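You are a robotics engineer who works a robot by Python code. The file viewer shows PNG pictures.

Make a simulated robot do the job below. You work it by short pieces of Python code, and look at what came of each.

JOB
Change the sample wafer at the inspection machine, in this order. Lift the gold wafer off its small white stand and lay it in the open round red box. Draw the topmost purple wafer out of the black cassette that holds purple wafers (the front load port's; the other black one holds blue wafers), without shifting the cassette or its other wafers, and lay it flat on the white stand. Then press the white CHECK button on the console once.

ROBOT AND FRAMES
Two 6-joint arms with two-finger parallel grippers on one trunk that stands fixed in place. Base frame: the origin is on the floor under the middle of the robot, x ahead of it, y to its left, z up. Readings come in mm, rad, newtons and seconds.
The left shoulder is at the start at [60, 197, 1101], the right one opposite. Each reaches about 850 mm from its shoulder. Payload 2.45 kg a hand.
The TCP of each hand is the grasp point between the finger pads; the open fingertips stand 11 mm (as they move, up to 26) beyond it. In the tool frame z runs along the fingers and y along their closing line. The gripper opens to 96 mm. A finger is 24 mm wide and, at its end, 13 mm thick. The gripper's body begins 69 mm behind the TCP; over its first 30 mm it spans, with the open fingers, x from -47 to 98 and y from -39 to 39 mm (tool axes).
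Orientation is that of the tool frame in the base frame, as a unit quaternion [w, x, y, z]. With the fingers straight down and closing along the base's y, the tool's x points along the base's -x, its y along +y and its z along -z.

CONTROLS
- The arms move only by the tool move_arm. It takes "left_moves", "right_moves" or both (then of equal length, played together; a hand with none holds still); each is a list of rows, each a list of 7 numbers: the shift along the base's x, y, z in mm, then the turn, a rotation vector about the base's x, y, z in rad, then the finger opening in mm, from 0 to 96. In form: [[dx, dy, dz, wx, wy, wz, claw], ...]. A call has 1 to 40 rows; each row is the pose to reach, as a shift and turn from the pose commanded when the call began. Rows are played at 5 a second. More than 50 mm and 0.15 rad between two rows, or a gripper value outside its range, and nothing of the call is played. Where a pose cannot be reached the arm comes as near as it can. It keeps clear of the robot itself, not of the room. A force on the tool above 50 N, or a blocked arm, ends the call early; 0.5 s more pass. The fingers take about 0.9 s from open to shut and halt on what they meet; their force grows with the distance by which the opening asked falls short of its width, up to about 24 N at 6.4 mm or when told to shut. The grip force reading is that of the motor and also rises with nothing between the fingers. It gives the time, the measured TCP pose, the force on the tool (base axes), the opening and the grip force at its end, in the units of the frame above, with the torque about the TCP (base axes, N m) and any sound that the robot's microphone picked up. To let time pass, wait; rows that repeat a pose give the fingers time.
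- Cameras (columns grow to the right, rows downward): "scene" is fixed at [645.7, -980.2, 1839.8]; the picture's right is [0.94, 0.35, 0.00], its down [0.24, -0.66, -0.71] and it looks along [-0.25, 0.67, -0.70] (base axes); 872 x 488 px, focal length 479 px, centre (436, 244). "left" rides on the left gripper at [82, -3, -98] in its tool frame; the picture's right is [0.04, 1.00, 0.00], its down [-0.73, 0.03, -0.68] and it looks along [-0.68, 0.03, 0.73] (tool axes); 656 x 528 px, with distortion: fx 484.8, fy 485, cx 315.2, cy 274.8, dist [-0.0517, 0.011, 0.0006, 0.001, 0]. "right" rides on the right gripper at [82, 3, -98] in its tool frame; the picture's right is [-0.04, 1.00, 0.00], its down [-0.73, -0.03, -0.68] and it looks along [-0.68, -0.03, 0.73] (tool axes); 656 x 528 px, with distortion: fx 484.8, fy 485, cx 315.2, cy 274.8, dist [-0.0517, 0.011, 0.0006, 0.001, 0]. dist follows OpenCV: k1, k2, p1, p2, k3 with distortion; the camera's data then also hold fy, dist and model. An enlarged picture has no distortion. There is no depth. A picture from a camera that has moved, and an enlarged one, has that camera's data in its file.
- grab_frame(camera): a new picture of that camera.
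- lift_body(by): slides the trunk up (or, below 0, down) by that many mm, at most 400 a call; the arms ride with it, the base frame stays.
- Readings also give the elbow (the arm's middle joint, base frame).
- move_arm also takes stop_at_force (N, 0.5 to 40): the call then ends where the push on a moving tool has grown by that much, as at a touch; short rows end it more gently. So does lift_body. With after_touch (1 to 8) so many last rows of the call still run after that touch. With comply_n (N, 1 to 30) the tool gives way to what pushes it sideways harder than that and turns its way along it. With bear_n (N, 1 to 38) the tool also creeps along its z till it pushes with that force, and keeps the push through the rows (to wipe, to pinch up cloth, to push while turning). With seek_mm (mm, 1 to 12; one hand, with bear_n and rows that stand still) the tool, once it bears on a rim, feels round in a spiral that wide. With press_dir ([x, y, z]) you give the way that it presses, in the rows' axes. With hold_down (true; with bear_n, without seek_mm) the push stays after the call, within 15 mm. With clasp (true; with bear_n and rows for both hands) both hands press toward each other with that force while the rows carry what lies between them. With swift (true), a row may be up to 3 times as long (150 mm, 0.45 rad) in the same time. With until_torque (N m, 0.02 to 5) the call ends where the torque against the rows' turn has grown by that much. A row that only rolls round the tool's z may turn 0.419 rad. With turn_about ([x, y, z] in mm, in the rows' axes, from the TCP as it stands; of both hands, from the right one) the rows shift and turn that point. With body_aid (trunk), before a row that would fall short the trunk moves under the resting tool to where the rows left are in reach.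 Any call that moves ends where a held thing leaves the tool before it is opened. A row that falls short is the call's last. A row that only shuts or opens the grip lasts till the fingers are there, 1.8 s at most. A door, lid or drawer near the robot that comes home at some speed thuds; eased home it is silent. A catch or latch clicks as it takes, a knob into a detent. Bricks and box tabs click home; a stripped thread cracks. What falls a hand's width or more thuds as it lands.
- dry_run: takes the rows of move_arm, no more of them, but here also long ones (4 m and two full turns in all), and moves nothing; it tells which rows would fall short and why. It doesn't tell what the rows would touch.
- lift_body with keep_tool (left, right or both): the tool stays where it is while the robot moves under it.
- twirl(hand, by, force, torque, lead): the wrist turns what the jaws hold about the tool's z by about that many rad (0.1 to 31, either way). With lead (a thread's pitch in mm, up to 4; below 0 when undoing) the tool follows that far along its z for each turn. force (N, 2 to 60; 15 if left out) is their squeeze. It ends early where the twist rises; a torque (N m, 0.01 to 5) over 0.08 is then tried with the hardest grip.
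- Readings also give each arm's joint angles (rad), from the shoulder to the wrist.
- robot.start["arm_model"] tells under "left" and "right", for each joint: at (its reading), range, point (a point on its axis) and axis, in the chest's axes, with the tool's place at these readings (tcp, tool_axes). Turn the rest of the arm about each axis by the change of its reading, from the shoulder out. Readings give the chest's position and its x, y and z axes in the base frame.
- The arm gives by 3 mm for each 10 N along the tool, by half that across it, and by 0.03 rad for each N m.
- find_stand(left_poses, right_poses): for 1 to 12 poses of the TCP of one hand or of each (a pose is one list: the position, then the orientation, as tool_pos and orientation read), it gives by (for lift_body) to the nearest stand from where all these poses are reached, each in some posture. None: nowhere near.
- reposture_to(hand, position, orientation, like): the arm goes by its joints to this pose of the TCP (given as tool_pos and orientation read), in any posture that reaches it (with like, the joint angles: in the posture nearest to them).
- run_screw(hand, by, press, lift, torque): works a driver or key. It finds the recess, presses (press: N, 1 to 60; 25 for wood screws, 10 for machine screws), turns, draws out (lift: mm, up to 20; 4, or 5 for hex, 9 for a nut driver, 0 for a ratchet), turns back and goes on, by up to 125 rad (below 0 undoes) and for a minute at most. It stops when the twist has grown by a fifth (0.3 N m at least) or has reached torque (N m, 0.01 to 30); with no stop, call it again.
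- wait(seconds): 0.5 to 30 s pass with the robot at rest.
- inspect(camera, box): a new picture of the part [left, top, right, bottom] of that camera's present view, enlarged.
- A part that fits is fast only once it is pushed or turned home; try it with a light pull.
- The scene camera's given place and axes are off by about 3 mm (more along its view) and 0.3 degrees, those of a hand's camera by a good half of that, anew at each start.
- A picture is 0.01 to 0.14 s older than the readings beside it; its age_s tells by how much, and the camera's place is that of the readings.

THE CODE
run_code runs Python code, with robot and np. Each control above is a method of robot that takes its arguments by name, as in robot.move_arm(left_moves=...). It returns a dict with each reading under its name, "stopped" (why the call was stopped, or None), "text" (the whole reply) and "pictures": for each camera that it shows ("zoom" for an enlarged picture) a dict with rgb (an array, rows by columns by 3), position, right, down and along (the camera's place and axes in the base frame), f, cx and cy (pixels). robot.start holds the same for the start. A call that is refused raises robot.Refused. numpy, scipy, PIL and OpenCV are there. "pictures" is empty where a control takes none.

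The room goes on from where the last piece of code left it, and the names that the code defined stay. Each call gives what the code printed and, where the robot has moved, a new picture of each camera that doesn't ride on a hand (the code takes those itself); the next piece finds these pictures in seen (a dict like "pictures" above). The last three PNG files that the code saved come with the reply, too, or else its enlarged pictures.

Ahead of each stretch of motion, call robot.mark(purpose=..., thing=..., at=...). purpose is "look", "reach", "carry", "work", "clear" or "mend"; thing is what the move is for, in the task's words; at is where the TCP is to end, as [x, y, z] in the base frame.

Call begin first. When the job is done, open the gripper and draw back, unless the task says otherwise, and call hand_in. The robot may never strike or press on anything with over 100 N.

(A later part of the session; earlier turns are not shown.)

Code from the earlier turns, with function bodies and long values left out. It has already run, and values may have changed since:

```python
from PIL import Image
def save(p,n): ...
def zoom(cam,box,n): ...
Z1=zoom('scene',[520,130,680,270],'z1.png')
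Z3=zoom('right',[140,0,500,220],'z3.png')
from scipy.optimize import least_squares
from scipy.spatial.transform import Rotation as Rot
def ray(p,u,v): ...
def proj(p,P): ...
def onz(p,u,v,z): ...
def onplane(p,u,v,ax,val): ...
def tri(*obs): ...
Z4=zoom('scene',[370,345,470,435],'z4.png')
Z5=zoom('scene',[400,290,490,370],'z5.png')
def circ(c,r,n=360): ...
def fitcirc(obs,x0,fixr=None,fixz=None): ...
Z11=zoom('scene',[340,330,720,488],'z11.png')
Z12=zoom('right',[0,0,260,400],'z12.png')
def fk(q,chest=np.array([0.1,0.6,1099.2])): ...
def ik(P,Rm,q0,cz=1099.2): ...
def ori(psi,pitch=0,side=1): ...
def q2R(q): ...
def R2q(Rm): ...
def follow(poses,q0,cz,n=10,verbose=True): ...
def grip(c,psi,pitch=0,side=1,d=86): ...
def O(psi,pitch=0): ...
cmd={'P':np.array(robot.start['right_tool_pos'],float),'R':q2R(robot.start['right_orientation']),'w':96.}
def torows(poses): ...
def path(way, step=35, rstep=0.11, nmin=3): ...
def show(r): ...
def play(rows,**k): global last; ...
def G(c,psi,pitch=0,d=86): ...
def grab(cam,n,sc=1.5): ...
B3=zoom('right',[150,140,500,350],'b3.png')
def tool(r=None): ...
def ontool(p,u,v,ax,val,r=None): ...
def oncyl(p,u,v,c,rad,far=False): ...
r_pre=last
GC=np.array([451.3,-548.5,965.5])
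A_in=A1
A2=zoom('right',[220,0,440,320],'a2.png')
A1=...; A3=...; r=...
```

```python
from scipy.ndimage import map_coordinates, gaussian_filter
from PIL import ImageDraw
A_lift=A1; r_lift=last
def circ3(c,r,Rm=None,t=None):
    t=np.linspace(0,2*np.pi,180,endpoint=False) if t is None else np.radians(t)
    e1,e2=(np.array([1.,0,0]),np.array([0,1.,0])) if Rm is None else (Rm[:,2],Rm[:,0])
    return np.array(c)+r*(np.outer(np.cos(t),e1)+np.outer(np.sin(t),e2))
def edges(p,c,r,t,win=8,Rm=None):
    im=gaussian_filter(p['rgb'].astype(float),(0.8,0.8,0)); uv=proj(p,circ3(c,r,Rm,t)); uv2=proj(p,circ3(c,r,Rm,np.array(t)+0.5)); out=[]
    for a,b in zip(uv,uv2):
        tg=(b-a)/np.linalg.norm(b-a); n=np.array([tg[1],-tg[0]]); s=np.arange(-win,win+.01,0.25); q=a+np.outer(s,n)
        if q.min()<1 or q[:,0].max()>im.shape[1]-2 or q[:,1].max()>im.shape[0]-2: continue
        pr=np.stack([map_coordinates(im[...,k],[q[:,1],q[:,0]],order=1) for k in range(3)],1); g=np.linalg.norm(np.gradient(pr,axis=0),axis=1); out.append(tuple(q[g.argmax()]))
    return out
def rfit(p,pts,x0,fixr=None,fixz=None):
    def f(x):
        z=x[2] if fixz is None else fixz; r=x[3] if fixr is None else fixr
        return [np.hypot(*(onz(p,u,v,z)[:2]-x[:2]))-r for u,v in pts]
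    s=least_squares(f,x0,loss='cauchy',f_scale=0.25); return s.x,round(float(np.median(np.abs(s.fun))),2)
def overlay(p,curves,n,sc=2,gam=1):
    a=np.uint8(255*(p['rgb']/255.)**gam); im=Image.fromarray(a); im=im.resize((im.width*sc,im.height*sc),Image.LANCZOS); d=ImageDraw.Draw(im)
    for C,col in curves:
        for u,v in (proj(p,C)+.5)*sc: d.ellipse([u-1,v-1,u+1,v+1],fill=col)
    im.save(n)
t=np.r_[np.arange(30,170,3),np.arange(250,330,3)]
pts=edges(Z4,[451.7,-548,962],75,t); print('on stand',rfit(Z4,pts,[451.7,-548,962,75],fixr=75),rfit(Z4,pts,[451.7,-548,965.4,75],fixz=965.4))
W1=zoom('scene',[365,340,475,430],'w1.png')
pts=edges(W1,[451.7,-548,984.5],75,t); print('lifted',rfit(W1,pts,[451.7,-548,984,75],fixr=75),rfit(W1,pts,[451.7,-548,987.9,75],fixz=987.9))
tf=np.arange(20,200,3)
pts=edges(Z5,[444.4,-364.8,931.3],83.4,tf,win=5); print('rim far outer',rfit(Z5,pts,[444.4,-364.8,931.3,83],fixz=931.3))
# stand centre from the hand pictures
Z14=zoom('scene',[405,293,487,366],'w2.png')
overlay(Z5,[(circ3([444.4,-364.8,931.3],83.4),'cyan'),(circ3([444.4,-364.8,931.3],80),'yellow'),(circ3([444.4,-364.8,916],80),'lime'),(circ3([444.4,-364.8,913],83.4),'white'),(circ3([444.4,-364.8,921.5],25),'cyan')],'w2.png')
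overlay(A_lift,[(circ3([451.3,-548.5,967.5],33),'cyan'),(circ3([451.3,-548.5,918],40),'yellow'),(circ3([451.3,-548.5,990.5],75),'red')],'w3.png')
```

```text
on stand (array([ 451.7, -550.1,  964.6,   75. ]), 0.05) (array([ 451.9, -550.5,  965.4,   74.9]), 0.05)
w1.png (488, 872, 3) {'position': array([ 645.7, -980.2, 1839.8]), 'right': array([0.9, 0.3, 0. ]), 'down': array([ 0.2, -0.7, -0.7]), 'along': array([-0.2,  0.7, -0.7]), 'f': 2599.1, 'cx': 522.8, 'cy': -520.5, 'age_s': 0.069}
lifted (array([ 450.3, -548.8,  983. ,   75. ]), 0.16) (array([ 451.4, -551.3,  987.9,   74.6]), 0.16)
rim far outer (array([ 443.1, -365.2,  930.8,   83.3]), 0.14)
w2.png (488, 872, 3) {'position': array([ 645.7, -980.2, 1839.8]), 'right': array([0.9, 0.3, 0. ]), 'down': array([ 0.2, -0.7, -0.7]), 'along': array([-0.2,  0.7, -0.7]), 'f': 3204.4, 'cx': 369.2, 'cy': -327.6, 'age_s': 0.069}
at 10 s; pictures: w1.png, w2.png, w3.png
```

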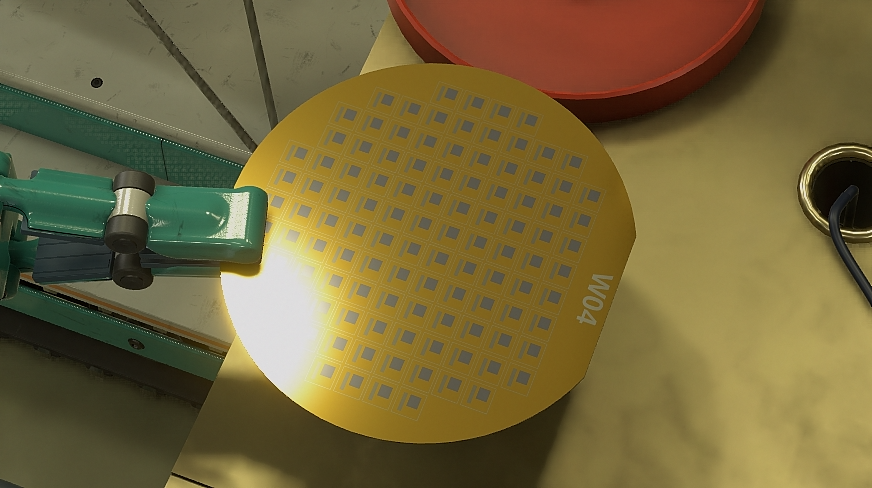

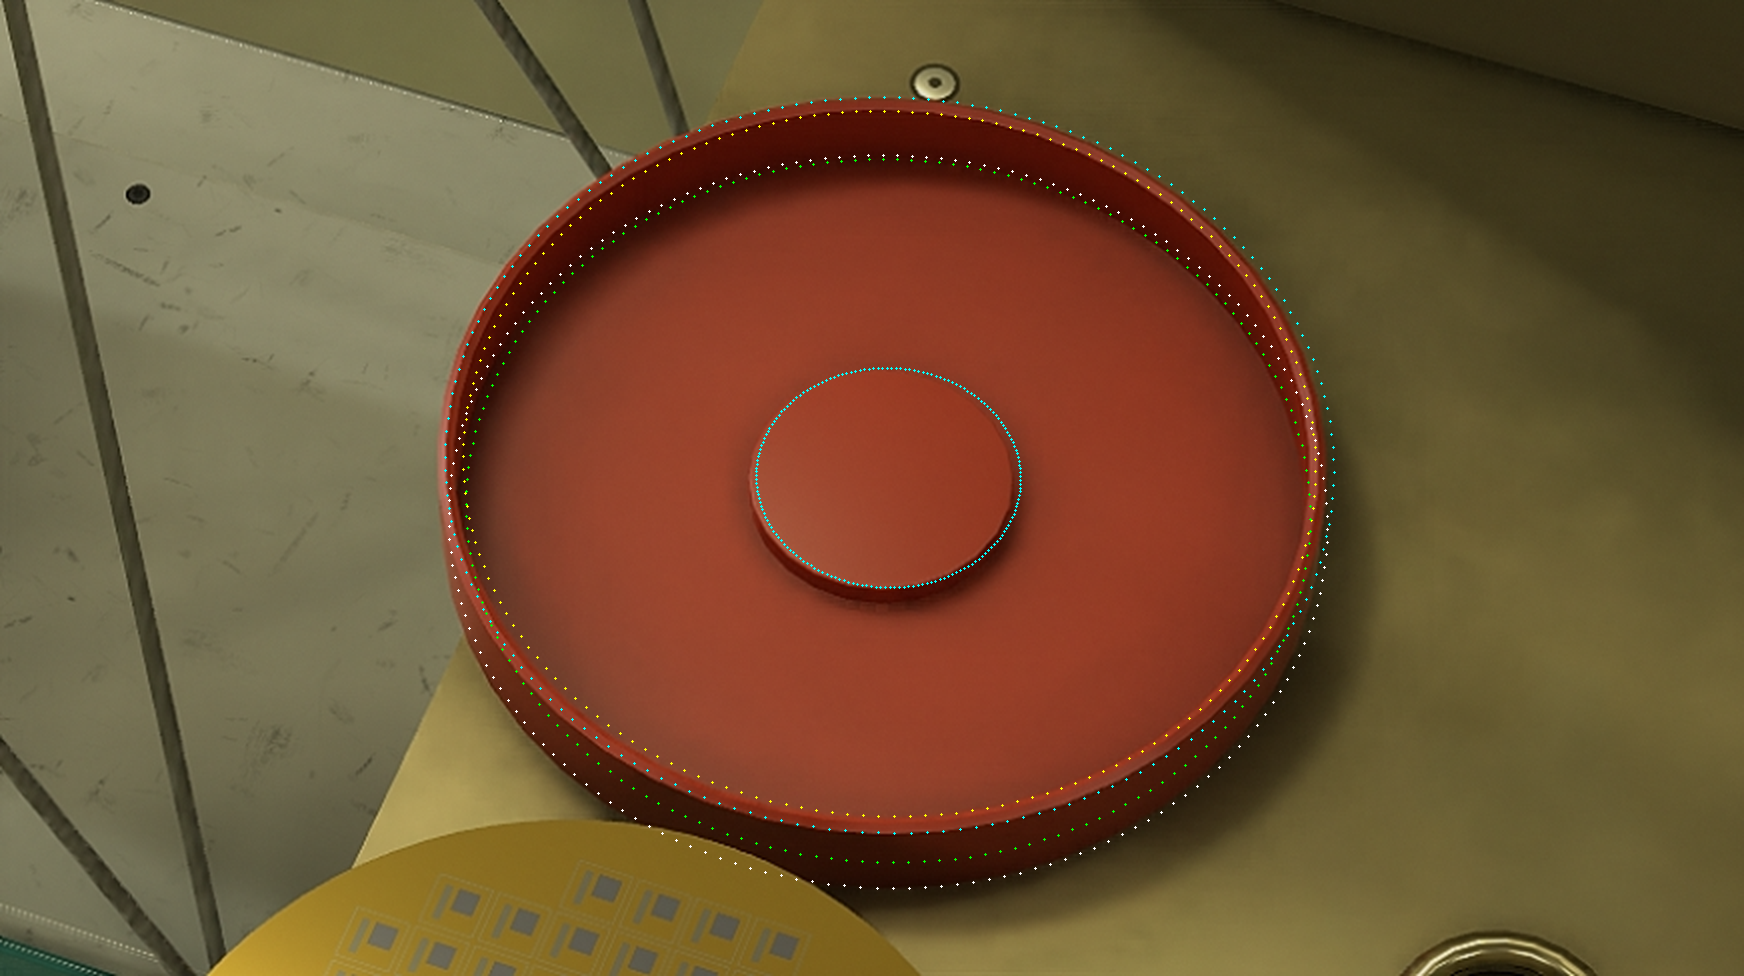

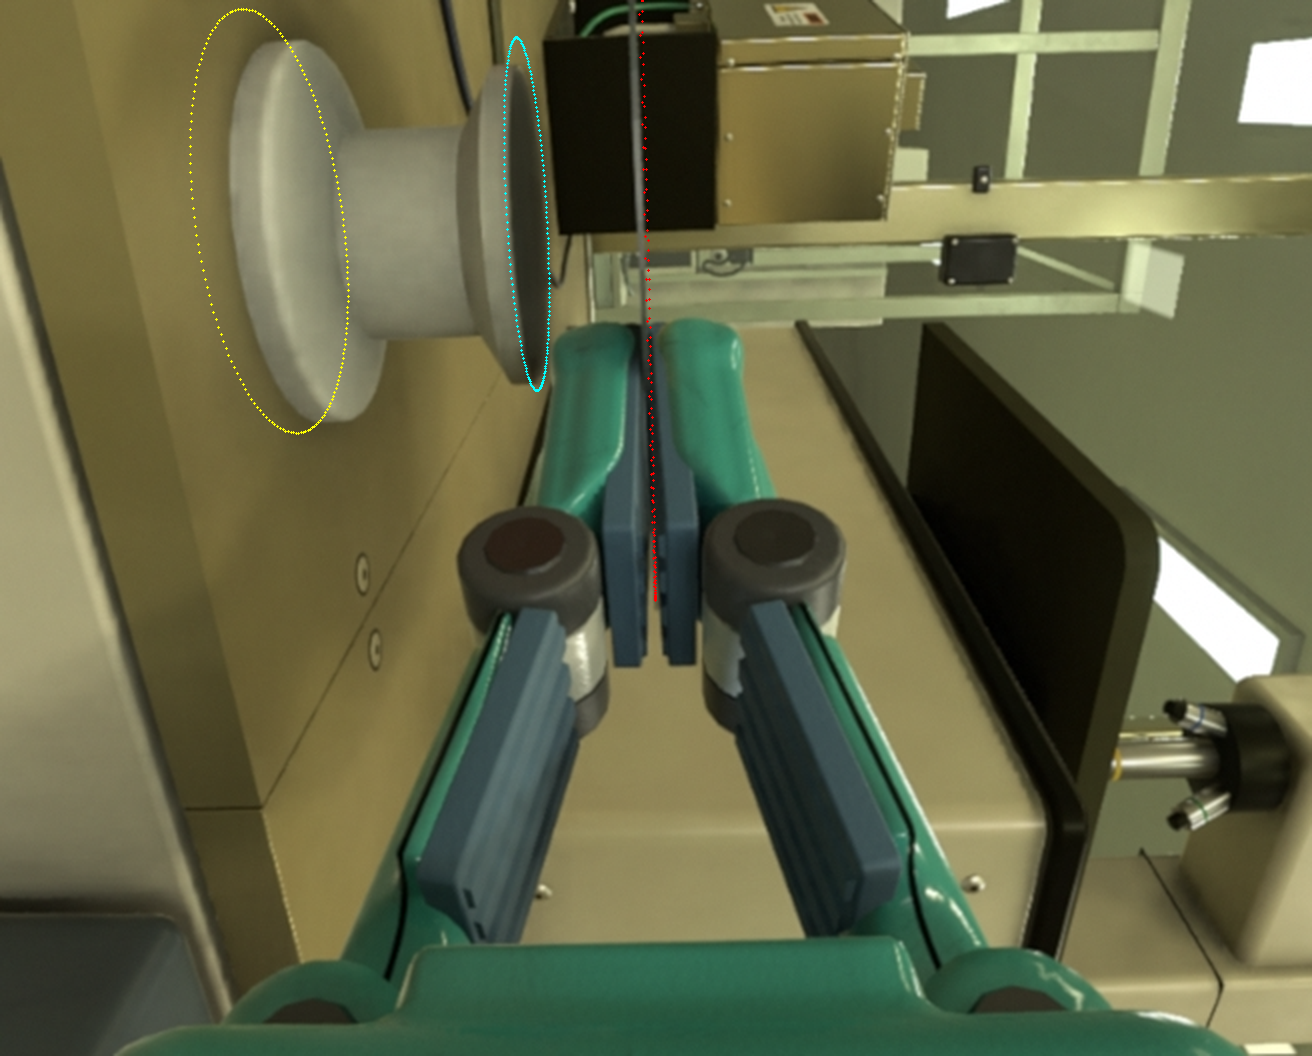

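```python
way=[(*G([446,-440,986],32,5),0),(*G([444,-369,963],38,12),0)]
rows=path(way,step=30); print(len(rows),robot.dry_run(right_moves=rows)['text'])
r=play(rows); r_hov=last
A_hov=grab('right','a1.png',2)
H1=zoom('scene',[385,280,500,375],'a2.png')
H2=zoom('scene',[375,370,470,445],'a3.png')
```

```text
8 every row is in reach
stopped None | t 12.2 pos [378.1, -421.3, 981.6] cmd [ 377.7 -420.8  980.9] rot err mrad [-0.5 -0.9  1.4] F [0.7, 0.1, 0.4] M [-0.02, 0.02, -0.01] w 0.6 gf 19.4 q [1.185, 0.529, 0.0, 2.016, 1.185, 1.33, -1.267] chest [0.2, 0.5, 1099.3]
  >> right joints allow a turn about the tool's z of: [4.189, -1.745]
a2.png (488, 872, 3) {'position': array([ 645.7, -980.2, 1839.8]), 'right': array([0.9, 0.3, 0. ]), 'down': array([ 0.2, -0.7, -0.7]), 'along': array([-0.2,  0.7, -0.7]), 'f': 2462.3, 'cx': 402.6, 'cy': -184.9, 'age_s': 0.11}
a3.png (488, 872, 3) {'position': array([ 645.7, -980.2, 1839.8]), 'right': array([0.9, 0.3, 0. ]), 'down': array([ 0.2, -0.7, -0.7]), 'along': array([-0.2,  0.7, -0.7]), 'f': 3118.9, 'cx': 523.8, 'cy': -819.8, 'age_s': 0.11}
at 12 s; pictures: scene, a1.png, a2.png, a3.png
```

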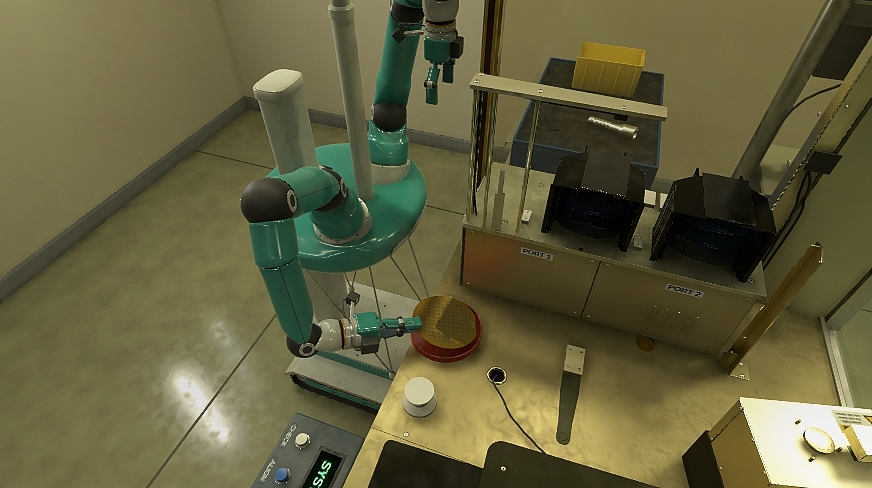

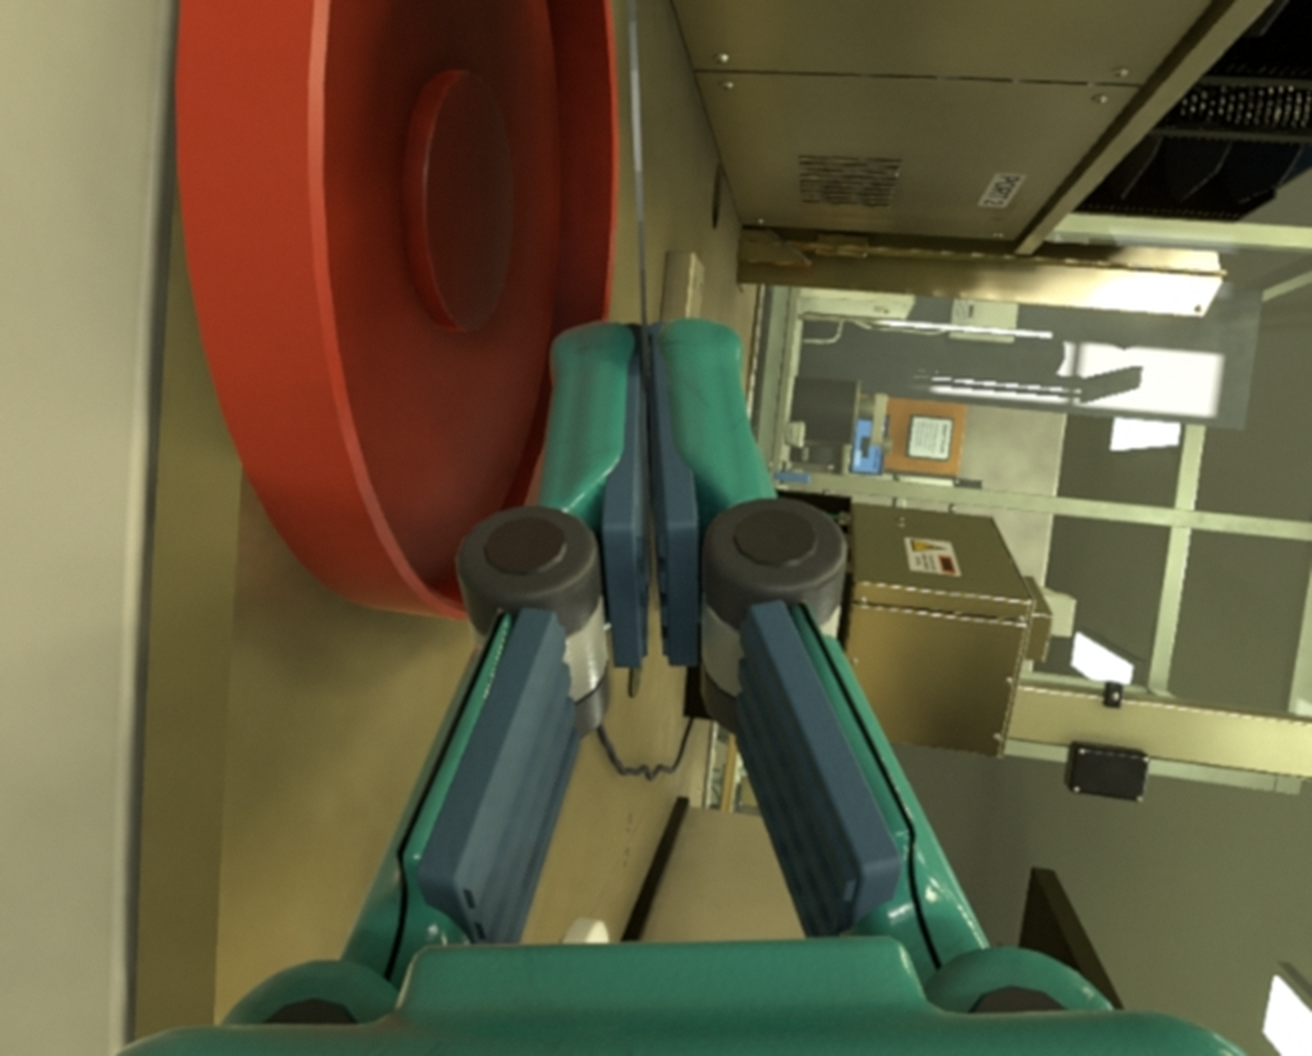

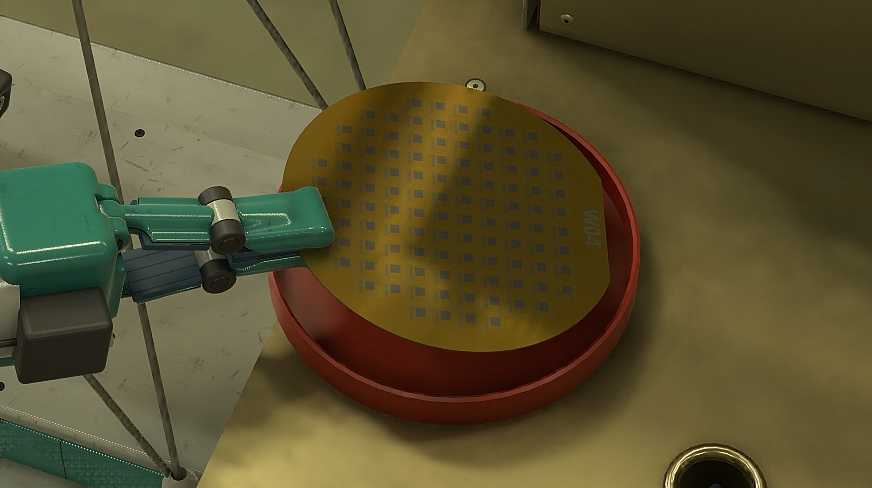

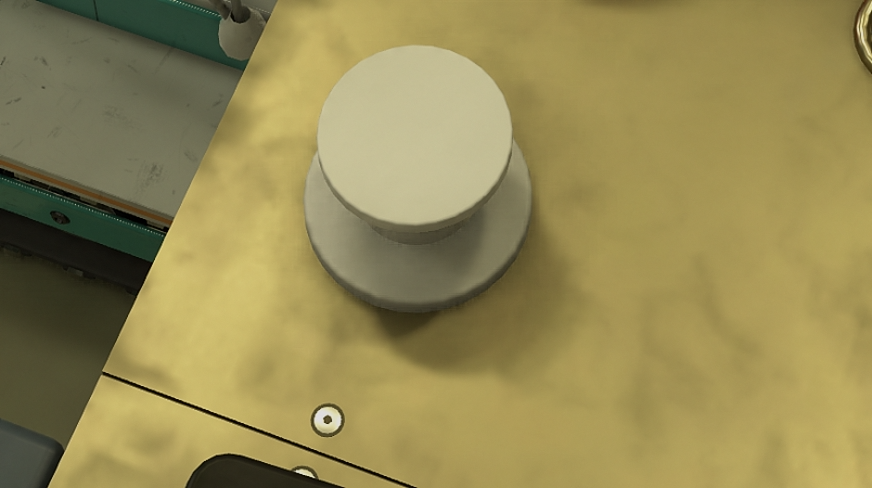

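```python
def corr(p,c):
    B=np.stack([p['right'],p['down'],p['along']],1); B2=B@Rot.from_rotvec(np.array(c[3:])/1000).as_matrix()
    q=dict(p); q['position']=np.array(p['position'])+B@np.array(c[:3]); q['right'],q['down'],q['along']=B2.T; return q
def cres(p,pts,C):
    uv=proj(p,C); out=[]
    a=uv; b=np.roll(uv,-1,0); d=b-a; L2=(d*d).sum(1)+1e-12
    for q in pts:
        s=np.clip(((np.array(q)-a)*d).sum(1)/L2,0,1); e=np.array(q)-(a+s[:,None]*d); i=(e*e).sum(1).argmin()
        out.append((d[i,0]*e[i,1]-d[i,1]*e[i,0])/np.sqrt(L2[i])/p['f']*1000)
    return np.array(out)
h=lambda L,s=2:[((u+.5)/s-.5,(v+.5)/s-.5) for u,v in L]
hov_ro=h([(313,2),(307,100),(308,200),(317,320),(341,450),(375,545),(420,602),(460,617),(613,2),(618,130),(613,300)])
hov_ri=h([(331,2),(324,100),(325,200),(333,320),(357,450),(390,540)])
hov_b=h([(179,2),(177,100),(181,200),(202,330),(242,465),(290,555)])
hov_bs=h([(427,200),(440,105),(466,70),(500,103),(514,200),(505,290),(478,331),(440,295)])
hov_f=h([(547,2),(558,130),(556,280)])
s_ro=edges(Z5,[443.1,-365.2,931.3],83.3,np.arange(20,200,15),win=4)+[(440,416),(330,392),(540,400)]
s_ri=edges(Z5,[443.1,-365.2,931.3],80,np.arange(50,170,20),win=3)
s_b=edges(Z5,[443.1,-365.2,913],83.3,np.arange(290,350,15),win=4)
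s_bs=edges(Z5,[443.1,-365.2,921.5],25,np.arange(0,360,30),win=3)
s_w0=edges(Z4,[451.7,-548,962],75,np.r_[np.arange(30,170,15),np.arange(250,330,15)])
s_w1=edges(W1,[451.7,-548,984.5],75,np.r_[np.arange(30,170,15),np.arange(250,330,15)])
Ph,Rh=tool(r_hov); Pl,Rl=tool(r_lift)
s_w2=edges(H1,Ph+Rh@[-2,0,86],75,np.r_[np.arange(20,150,15),np.arange(200,310,15)],win=10,Rm=Rh)
s_st=[(318,135),(415,45),(512,135),(345,73),(485,73)]
l_st=h([(503,65),(500,200),(531,382),(546,220)])
z3_ro=[(330,205),(490,50),(570,79),(610,135),(618,185),(590,258),(520,313),(455,327),(390,309),(345,262)]
names='bx by zb zr zf zs Ro Ri Rb tx tz sx sy sR w0x w0y kx ky kz ky2'.split()
x0=np.r_[np.zeros(12),444,-369,920,938,923,928,83,80,25,-1,86,451,-550,30,451,-550,16,14,-24,27]
pairs=[[('s',Z11,539,86),('h',A_hov,*h([(722,58)])[0])],[('s',Z11,570,95),('h',A_hov,*h([(728,85)])[0])],[('s',Z1,409,459),('h',A_hov,*h([(1122,72)])[0])],[('s',Z1,462,472),('h',A_hov,*h([(1101,98)])[0])],
 [('s',Z5,467,41),('h',Z3,644,144)],[('s',Z4,636,237),('h',Z3,223,351)],[('s',Z4,585,377),('h',Z3,132,355)],
 [('h',Z12,121,199),('h',A_lift,*h([(406,668)],1.5)[0]),('h',A_in,*h([(458,669)],1.5)[0])],[('h',Z12,47,289),('h',A_lift,*h([(730,662)],1.5)[0]),('h',A_in,*h([(783,661)],1.5)[0])]]
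def res(x,parts=False):
    cs,ch=x[:6],x[6:12]; v=dict(zip(names,x[12:])); o={}
    Sx=lambda p:corr(p,cs); Hx=lambda p:corr(p,ch); bc=lambda z,r:circ3([v['bx'],v['by'],v[z]],v[r])
    o['prior']=np.r_[cs[:3]/[3,3,5],cs[3:]/5,ch[:3]/[1.8,1.8,3],ch[3:]/3]
    A=Hx(A_hov); B=Sx(Z5)
    o['hov']=np.r_[cres(A,hov_ro,bc('zr','Ro')),cres(A,hov_ri,bc('zr','Ri')),cres(A,hov_b,bc('zb','Ro')),cres(A,hov_bs,bc('zs','Rb')),cres(A,hov_f,bc('zf','Ri'))]/3
    o['sbox']=np.r_[cres(B,s_ro,bc('zr','Ro')),cres(B,s_ri,bc('zr','Ri')),cres(B,s_b,bc('zb','Ro')),cres(B,s_bs,bc('zs','Rb'))]/0.5
    o['z3']=cres(Hx(Z3),z3_ro,bc('zr','Ro'))/6
    o['w']=np.r_[cres(Sx(Z4),s_w0,circ3([v['w0x'],v['w0y'],965],75)),cres(Sx(W1),s_w1,circ3(Pl+Rl@[v['tx'],0,v['tz']],75,Rl))/2,cres(Sx(H1),s_w2,circ3(Ph+Rh@[v['tx'],0,v['tz']],75,Rh))/2]/0.5
    o['st']=np.r_[cres(Sx(H2),s_st,circ3([v['sx'],v['sy'],964.6],v['sR']))/.5,cres(Hx(A_lift),l_st,circ3([v['sx'],v['sy'],964.6],v['sR']))/4]
    pe=lambda p,X,uv:(proj(p,X)[0]-uv)/p['f']*1000
    Pp,Rp=tool(r_pre)
    o['kn']=np.r_[pe(A,Ph+Rh@[v['kx'],-v['ky'],v['kz']],h([(525,551)])[0])/3,pe(A,Ph+Rh@[v['kx'],v['ky'],v['kz']],h([(775,538)])[0])/3,
       pe(Hx(A_lift),Pl+Rl@[v['kx'],-v['ky'],v['kz']],h([(525,551)])[0])/3,pe(Hx(A_lift),Pl+Rl@[v['kx'],v['ky'],v['kz']],h([(775,538)])[0])/3,
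       pe(Hx(B3),Pp+Rp@[v['kx'],-v['ky2'],v['kz']+.5],(89,313))/3,pe(Hx(B3),Pp+Rp@[v['kx'],v['ky2'],v['kz']+.5],(570,297))/3,
       pe(Sx(H1),Ph+Rh@[-v['kx'],v['ky'],v['kz']],(231,245))/1,pe(Sx(H1),Ph+Rh@[-v['kx'],-v['ky'],v['kz']],(221,284))/1,
       pe(Sx(W1),Pl+Rl@[-v['kx'],v['ky'],v['kz']],(124,240))/1,pe(Sx(W1),Pl+Rl@[-v['kx'],-v['ky'],v['kz']],(131,276))/1]
    pr=[]
    for pp in pairs:
        ob=[((Sx if k=='s' else Hx)(p),u,w) for k,p,u,w in pp]; X,_=tri(*ob)
        for p,u,w in ob: pr+=list(pe(p,X,(u,w))/2)
    o['pairs']=np.array(pr)
    return o if parts else np.concatenate(list(o.values()))
s=least_squares(res,x0,loss='soft_l1',diff_step=None,x_scale=1.0,max_nfev=30)
cs,ch=s.x[:6],s.x[6:12]; V=dict(zip(names,s.x[12:])); sd=np.sqrt(np.diag(np.linalg.inv(s.jac.T@s.jac)))
print(cs,ch); print({k:(round(float(a),1),round(float(b),1)) for (k,a),b in zip(V.items(),sd[12:])})
for k,a in res(s.x,True).items(): print(k,a)
```

```text
[-2.1 -0.1 -1.   1.5  0.2 -0. ] [-2.2  1.   2.2  2.2 -1.6 -0.3]
{'bx': (442.1, 1.1), 'by': (-369.1, 0.7), 'zb': (920.5, 0.7), 'zr': (938.2, 0.5), 'zf': (922.7, 0.7), 'zs': (928.2, 0.5), 'Ro': (83.0, 0.2), 'Ri': (79.9, 0.3), 'Rb': (24.7, 0.2), 'tx': (-0.6, 0.7), 'tz': (83.6, 1.1), 'sx': (449.7, 1.1), 'sy': (-550.2, 0.8), 'sR': (29.8, 0.3), 'w0x': (449.4, 1.1), 'w0y': (-549.6, 0.7), 'kx': (12.9, 0.7), 'ky': (12.8, 0.4), 'kz': (-22.8, 1.1), 'ky2': (27.0, 0.4)}
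prior [-0.7 -0.  -0.2  0.3  0.  -0.  -1.2  0.6  0.7  0.7 -0.5 -0.1]
hov [ 0.3  0.3  0.3  0.8  1.4  1.6 -0.  -2.1  0.8  0.2  1.2 -1.  -1.  -1.2 -0.4  0.4  0.9  0.7 -0.2 -0.1 -0.8 -0.4  0.4 -0.1  0.4  1.   0.2 -0.4  0.6
  0.6  0.2  0.1 -0.4  0.3]
sbox [-2.2 -1.5 -1.1 -0.7 -0.5  0.5  0.4  0.5  0.5  0.1  0.1 -2.5 -0.5  0.5  1.1  0.3  0.4  0.4  0.3  0.3  0.  -0.2  0.4  0.3  0.2  0.2 -0.  -0.1  0.
  0.  -0.3 -0.6 -0.4 -0.4 -0.2 -0.2  0.1]
z3 [-0.4 -0.8 -1.  -0.5  0.2  0.2 -0.2 -0.3 -0.5 -0.6]
w [ 0.1  0.2  0.1  0.2  0.5  0.4  0.4  0.3  0.4  0.3  0.4  0.1  0.4  0.2  0.6  0.3  0.4  0.3  0.3  0.1  0.  -0.2  0.   0.  -0.  -0.  -0.7 -0.6 -0.5
 -0.3  0.   0.2  1.3 -0.5 -0.9 -0.9 -0.8 -0.5 -0.3  0.2  0.4  1.2  0.4  0.3  0.2  0.3  0.1  0.  -0.2]
st [-0.8  0.2  0.1  0.2 -0.6  1.4  0.8  0.7  0.9]
kn [ 4.3 -1.1  3.4  1.2 -1.6 -1.9 -1.1  0.2 -0.5  0.2 -0.5  1.4  0.1 -0.9  0.4 -1.2 -0.   2.   0.1  2. ]
pairs [ 0.   0.2  0.3 -0.4  0.   0.1  0.2 -0.3  0.  -0.  -0.  -0.   0.   0.   0.  -0.1  0.  -0.   0.   0.   0.2 -0.1 -0.2 -0.2  0.2 -0.1 -0.3 -0.3 -0.2
 -0.  -1.4  0.1  1.3 -0.4  0.2  0.1 -0.6  0.2  0.7  0.2]
at 12 s; pictures: none, as the robot has not moved
```

```python
BC=np.array([V['bx'],V['by'],0]); ud=np.array([np.cos(np.radians(38)),np.sin(np.radians(38)),0]); inh=np.array([-0.6,0,83.8])
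Rb=O(38,13); Pb=BC+3.0*ud+[0,0,940.5]-Rb@inh
print(Pb)
robot.mark(purpose='carry',thing='gold wafer',at=[float(v) for v in Pb])
r=play(path([(Pb,Rb,0)],step=6),stop_at_force=4); r_low=last
A_low=grab('right','a1.png',2)
H1b=zoom('scene',[395,285,495,370],'a2.png')
P,Rm=tool()
overlay(corr(H1b,cs),[(circ3(P+Rm@inh,75,Rm),'cyan'),(circ3(BC+[0,0,923],80),'lime'),(circ3(BC+[0,0,938.2],80),'yellow')],'a2.png')
```

```text
[ 379.8 -417.1  959.4]
stopped None | t 13.8 pos [379.9, -418.0, 958.9] cmd [ 379.8 -417.1  959.4] rot err mrad [-4.1 -1.4 -0.1] F [-0.7, -0.2, 0.2] M [0.03, -0.02, -0.02] w 0.6 gf 19.6 q [1.18, 0.576, 0.0, 2.014, 1.197, 1.292, -1.311] chest [0.0, 0.7, 1099.3]
  >> right joints allow a turn about the tool's z of: [4.189, -1.571]
a2.png (488, 872, 3) {'position': array([ 645.7, -980.2, 1839.8]), 'right': array([0.9, 0.3, 0. ]), 'down': array([ 0.2, -0.7, -0.7]), 'along': array([-0.2,  0.7, -0.7]), 'f': 2752.0, 'cx': 384.3, 'cy': -235.4, 'age_s': 0.056}
at 14 s; pictures: scene, a1.png, a2.png
```

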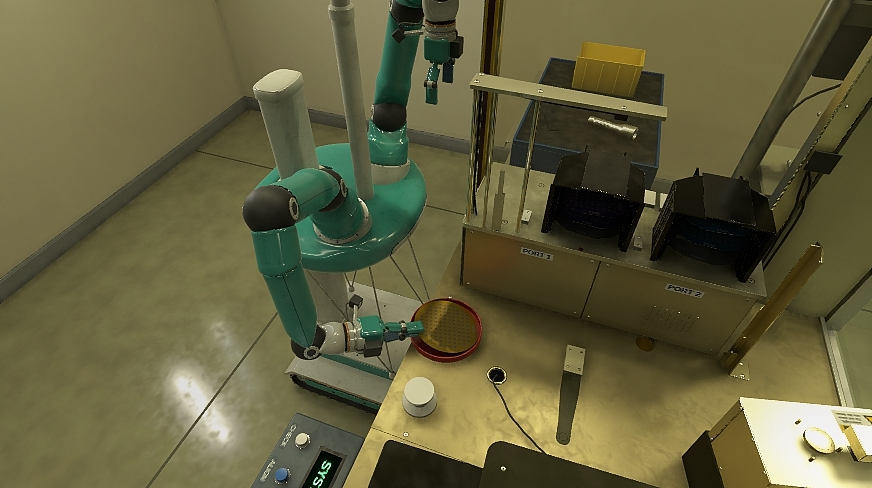

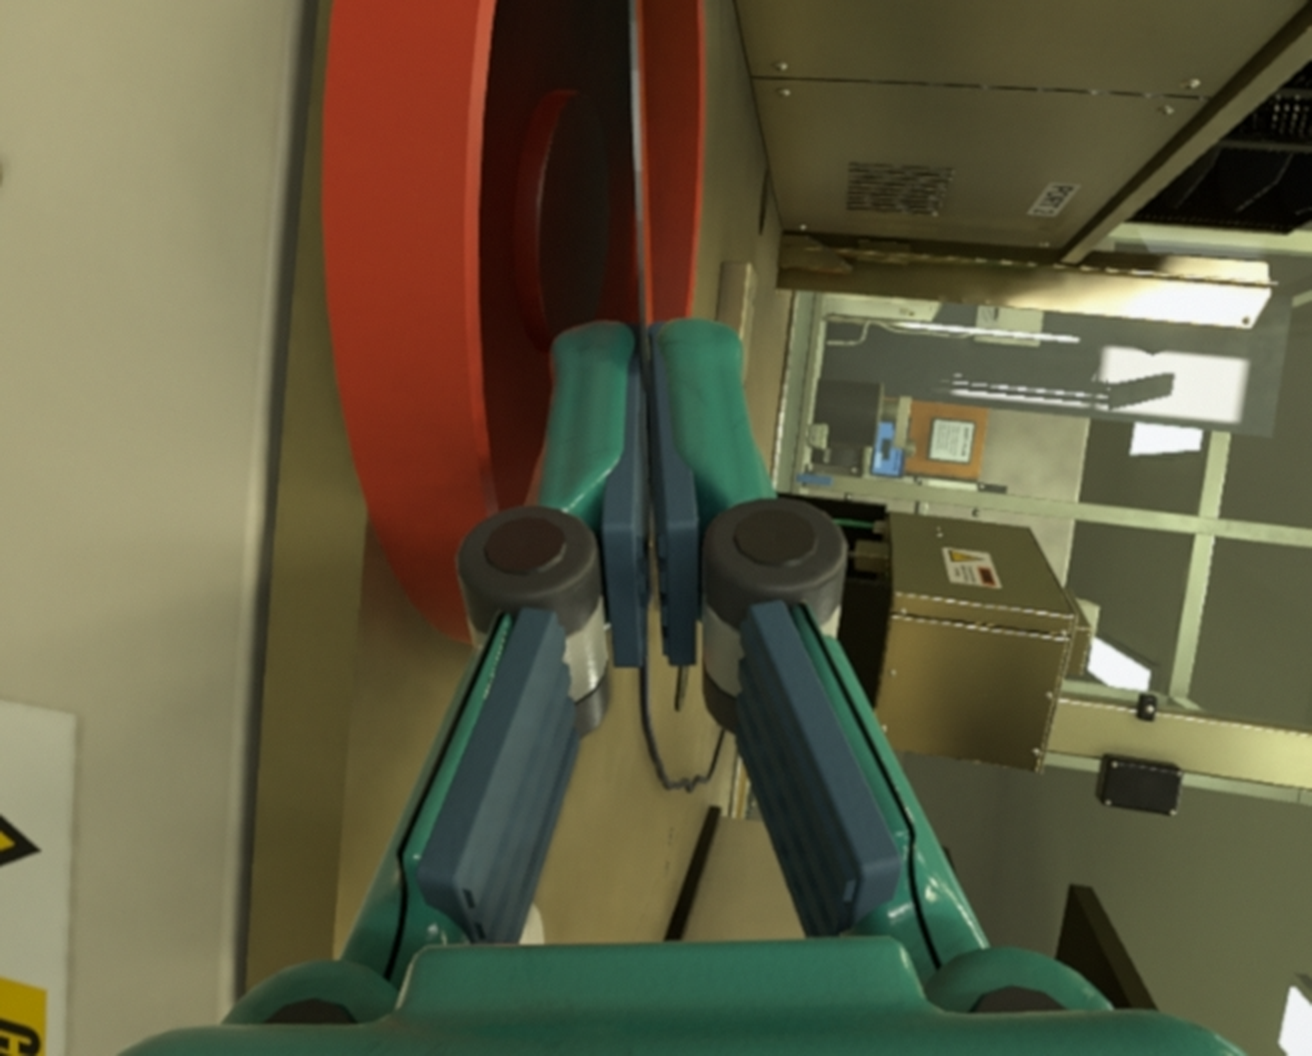

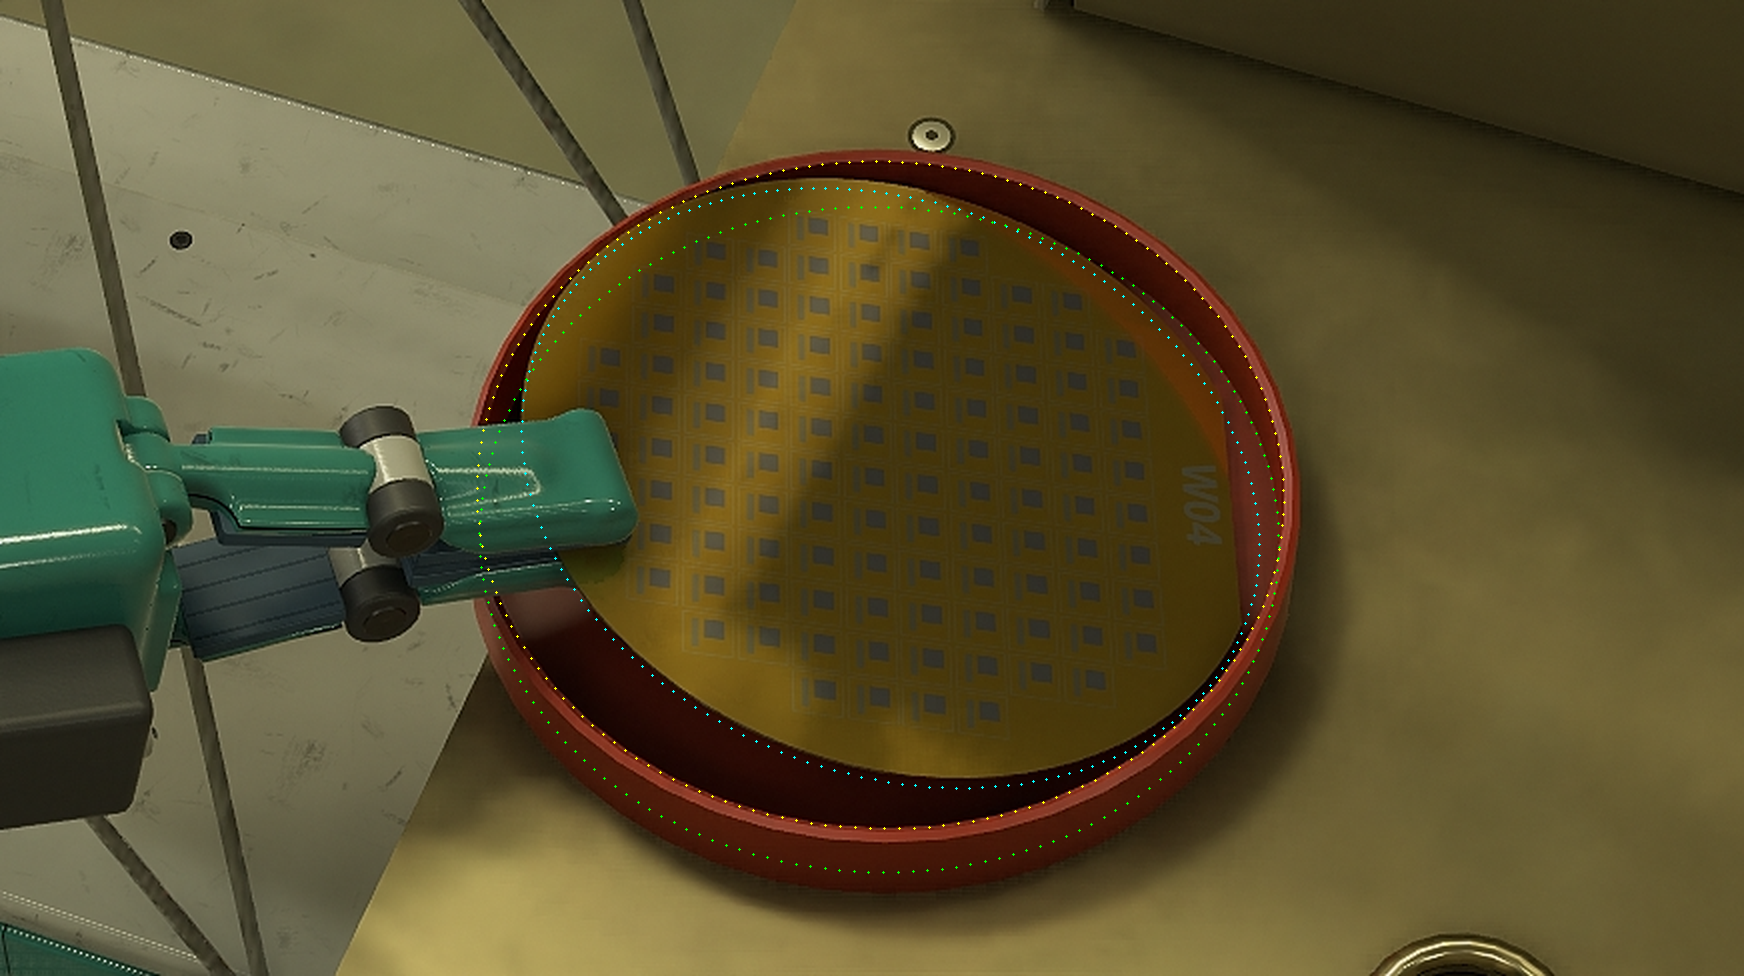

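```python
K=cmd['P']+cmd['R']@[0,0,8.8]
def rel(pitch,w,zc,dz=0,ds=0):
    Rm=O(38,pitch); return (K+[0,0,dz]+ds*ud-Rm@[0,-w/2,zc],Rm,w)
ps=[(cmd['P'],cmd['R'],8),rel(14,13,8.8,-3.5,-.9),rel(17,18,8.8,-3.3,-.9),rel(22,24,8.8,-3,-.9),rel(28,24,8.8,-3,-.9),rel(34,24,8.8,-3,-.9),rel(40,24,9,-3,-1),rel(46,24,10,-3,-1.1),rel(51,24,12,-3,-1.2),rel(54,24,14,-3,-1.3),rel(55,24,16,-3,-1.4)]
rows=torows(ps); print(robot.dry_run(right_moves=rows)['text'])
robot.mark(purpose='carry',thing='gold wafer',at=[float(v) for v in ps[-1][0]])
r=play(rows,stop_at_force=5)
A_p=grab('right','a1.png',1.5)
H1c=zoom('scene',[395,285,495,370],'a2.png')
```

```text
every row is in reach
stopped stopped in row 2 (right hand): the force on the tool changed by as much as was asked; the commanded pose now lies on the row's line, as far along as the tool got | t 14.7 pos [381.1, -417.3, 960.3] cmd [ 381.1 -417.3  960.3] rot err mrad [0. 0. 0.] F [-0.2, 1.2, 0.5] M [0.0, -0.04, 0.01] w 12.9 gf 0.1 q [1.178, 0.576, 0.0, 2.014, 1.197, 1.293, -1.309] chest [0.0, 0.6, 1099.2]
  >> right joints allow a turn about the tool's z of: [4.189, -1.571]
  >> stopped in row 2 (right hand): the force on the tool changed by as much as was asked; the commanded pose now lies on the row's line, as far along as the tool got
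a2.png (488, 872, 3) {'position': array([ 645.7, -980.2, 1839.8]), 'right': array([0.9, 0.3, 0. ]), 'down': array([ 0.2, -0.7, -0.7]), 'along': array([-0.2,  0.7, -0.7]), 'f': 2752.0, 'cx': 384.3, 'cy': -235.4, 'age_s': 0.058}
at 15 s; pictures: scene, a1.png, a2.png
```

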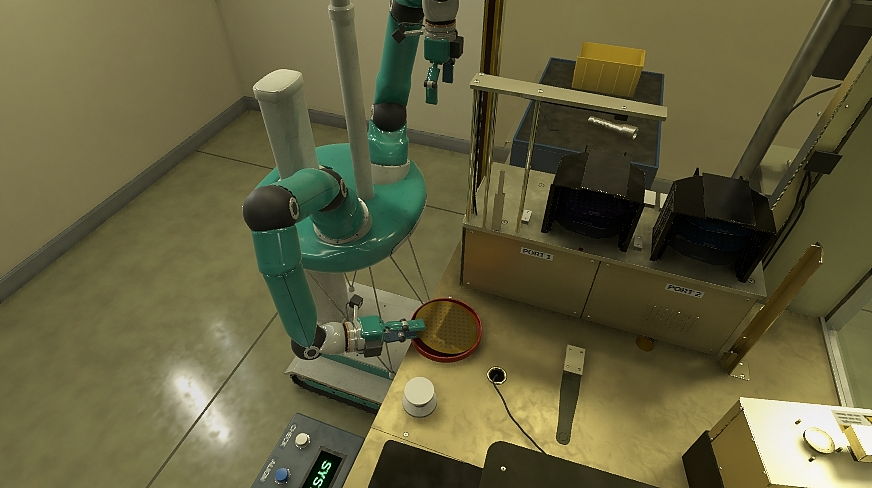

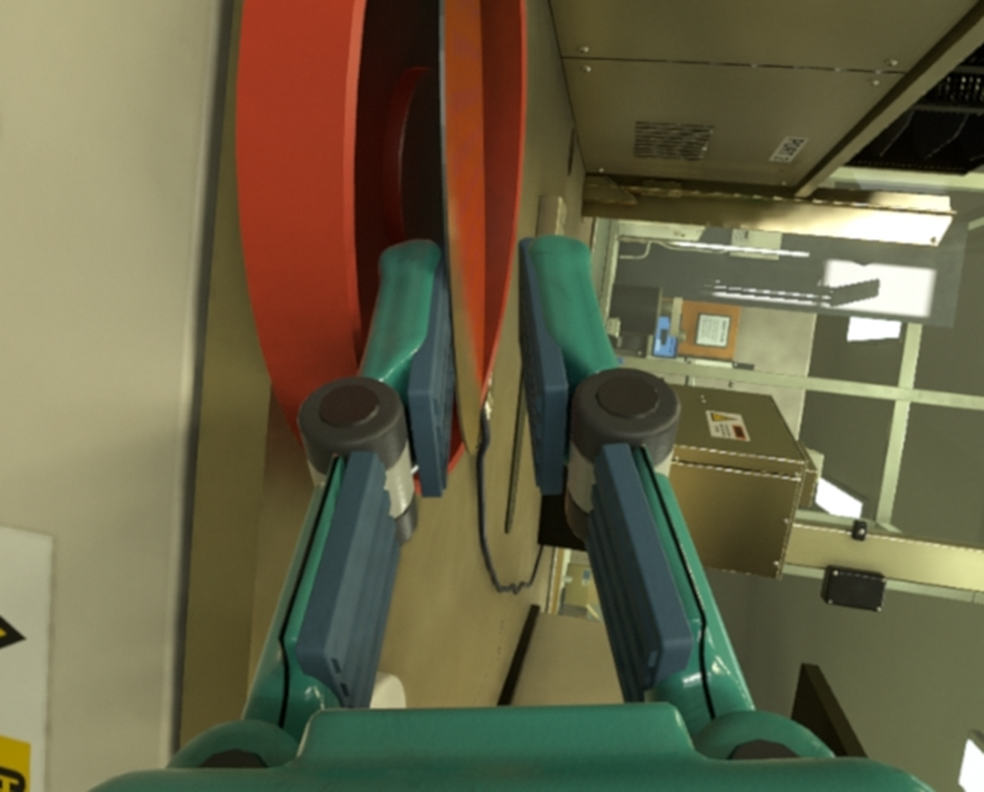

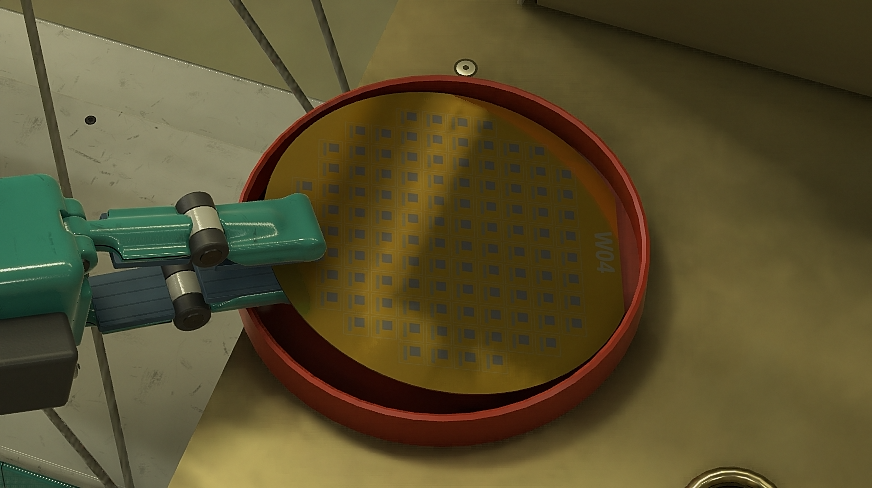

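```python
cmd['w']=13
Hc=corr(H1c,cs)
for p in (corr(H1b,cs),Hc):
    pts=edges(p,BC+[0,0,938.2],83,np.arange(30,170,3),win=4); print('box',rfit(p,pts,[*BC[:2],938.2,83],fixz=938.2,fixr=83))
def fitw(p,pitch0):
    c0=BC+4*ud+[0,0,923.3+74.8*np.sin(np.radians(pitch0))]
    pts=edges(p,c0,75,np.r_[np.arange(25,150,5),np.arange(200,300,5)],win=6,Rm=O(38,pitch0))
    def f(x): return cres(p,pts,circ3([x[0],x[1],923.3+74.8*np.sin(np.radians(x[2]))],75,O(38,x[2])@Rot.from_rotvec([0,0,np.radians(x[3])]).as_matrix()))
    s=least_squares(f,[c0[0],c0[1],pitch0,0],loss='cauchy',f_scale=.3); d=np.r_[s.x[:2]-BC[:2],0]; print('wafer',s.x,'s',round(d@ud,1),'lat',round(np.cross(ud,d)[2],1),np.median(np.abs(s.fun)))
fitw(corr(H1b,cs),13); fitw(Hc,11)
print(ps[1][0],cmd['P'],Rot.from_matrix(cmd['R']@O(38,13).T).as_rotvec()*1000)
Q=zoom('right',[180,120,380,330],'a2.png')
```

```text
box (array([ 442. , -369.7,  938.2,   83. ]), 0.47)
box (array([ 441.6, -369.5,  938.2,   83. ]), 0.35)
wafer [ 443.7 -366.    12.8   -0. ] s 3.2 lat 1.5 0.06653999217241591
wafer [ 444.7 -365.4   10.5    0.2] s 4.3 lat 1.3 0.0477452356318208
[ 380.3 -416.6  962.3] [ 381.1 -417.3  960.3] [-3.4 -3.5 -0.7]
a2.png (527, 656, 3) {'position': array([ 255. , -410.4,  985.1]), 'right': array([0.2, 0.1, 1. ]), 'down': array([-0.1, -1. ,  0.1]), 'along': array([ 1. , -0.1, -0.2]), 'f': 1207.1, 'cx': 416.9, 'cy': 389.2, 'age_s': 0.026}
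at 15 s; pictures: a2.png
```

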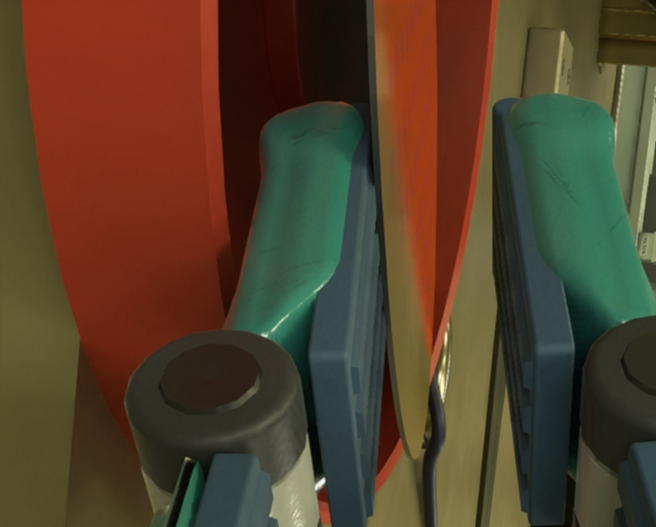

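```python
ps=[rel(16,13,9.5,-1,-1),rel(20,18,9.5,0,-1.2),rel(25,24,9.5,0,-1.2),rel(31,24,9.5,-1,-1.3),rel(37,24,9.5,-1,-1.4),rel(43,24,10,-1.5,-1.5),rel(49,24,12,-2,-1.6),rel(53,24,14,-2.5,-1.7),rel(55,24,16,-3,-1.8)]
rows=torows(ps)
r=play(rows,stop_at_force=6)
A_p=grab('right','a1.png',1.5)
H1d=zoom('scene',[395,285,495,370],'a2.png')
fitw(corr(H1d,cs),11.5)
```

```text
stopped None | t 17.0 pos [384.0, -412.9, 975.5] cmd [ 385.6 -412.5  974.4] rot err mrad [-5.1  4.9 -1.3] F [0.4, 0.3, -0.2] M [-0.04, 0.0, -0.01] w 23.5 gf 0.3 q [0.85, 0.209, 0.0, 2.098, 0.649, 0.654, -0.513] chest [0.1, 0.5, 1099.2]
  >> right joints allow a turn about the tool's z of: [3.491, -2.443]
a2.png (488, 872, 3) {'position': array([ 645.7, -980.2, 1839.8]), 'right': array([0.9, 0.3, 0. ]), 'down': array([ 0.2, -0.7, -0.7]), 'along': array([-0.2,  0.7, -0.7]), 'f': 2752.0, 'cx': 384.3, 'cy': -235.4, 'age_s': 0.082}
wafer [ 445.1 -365.5   10.2    3. ] s 4.6 lat 1.0 0.17608116729150744
at 17 s; pictures: scene, a1.png, a2.png
```

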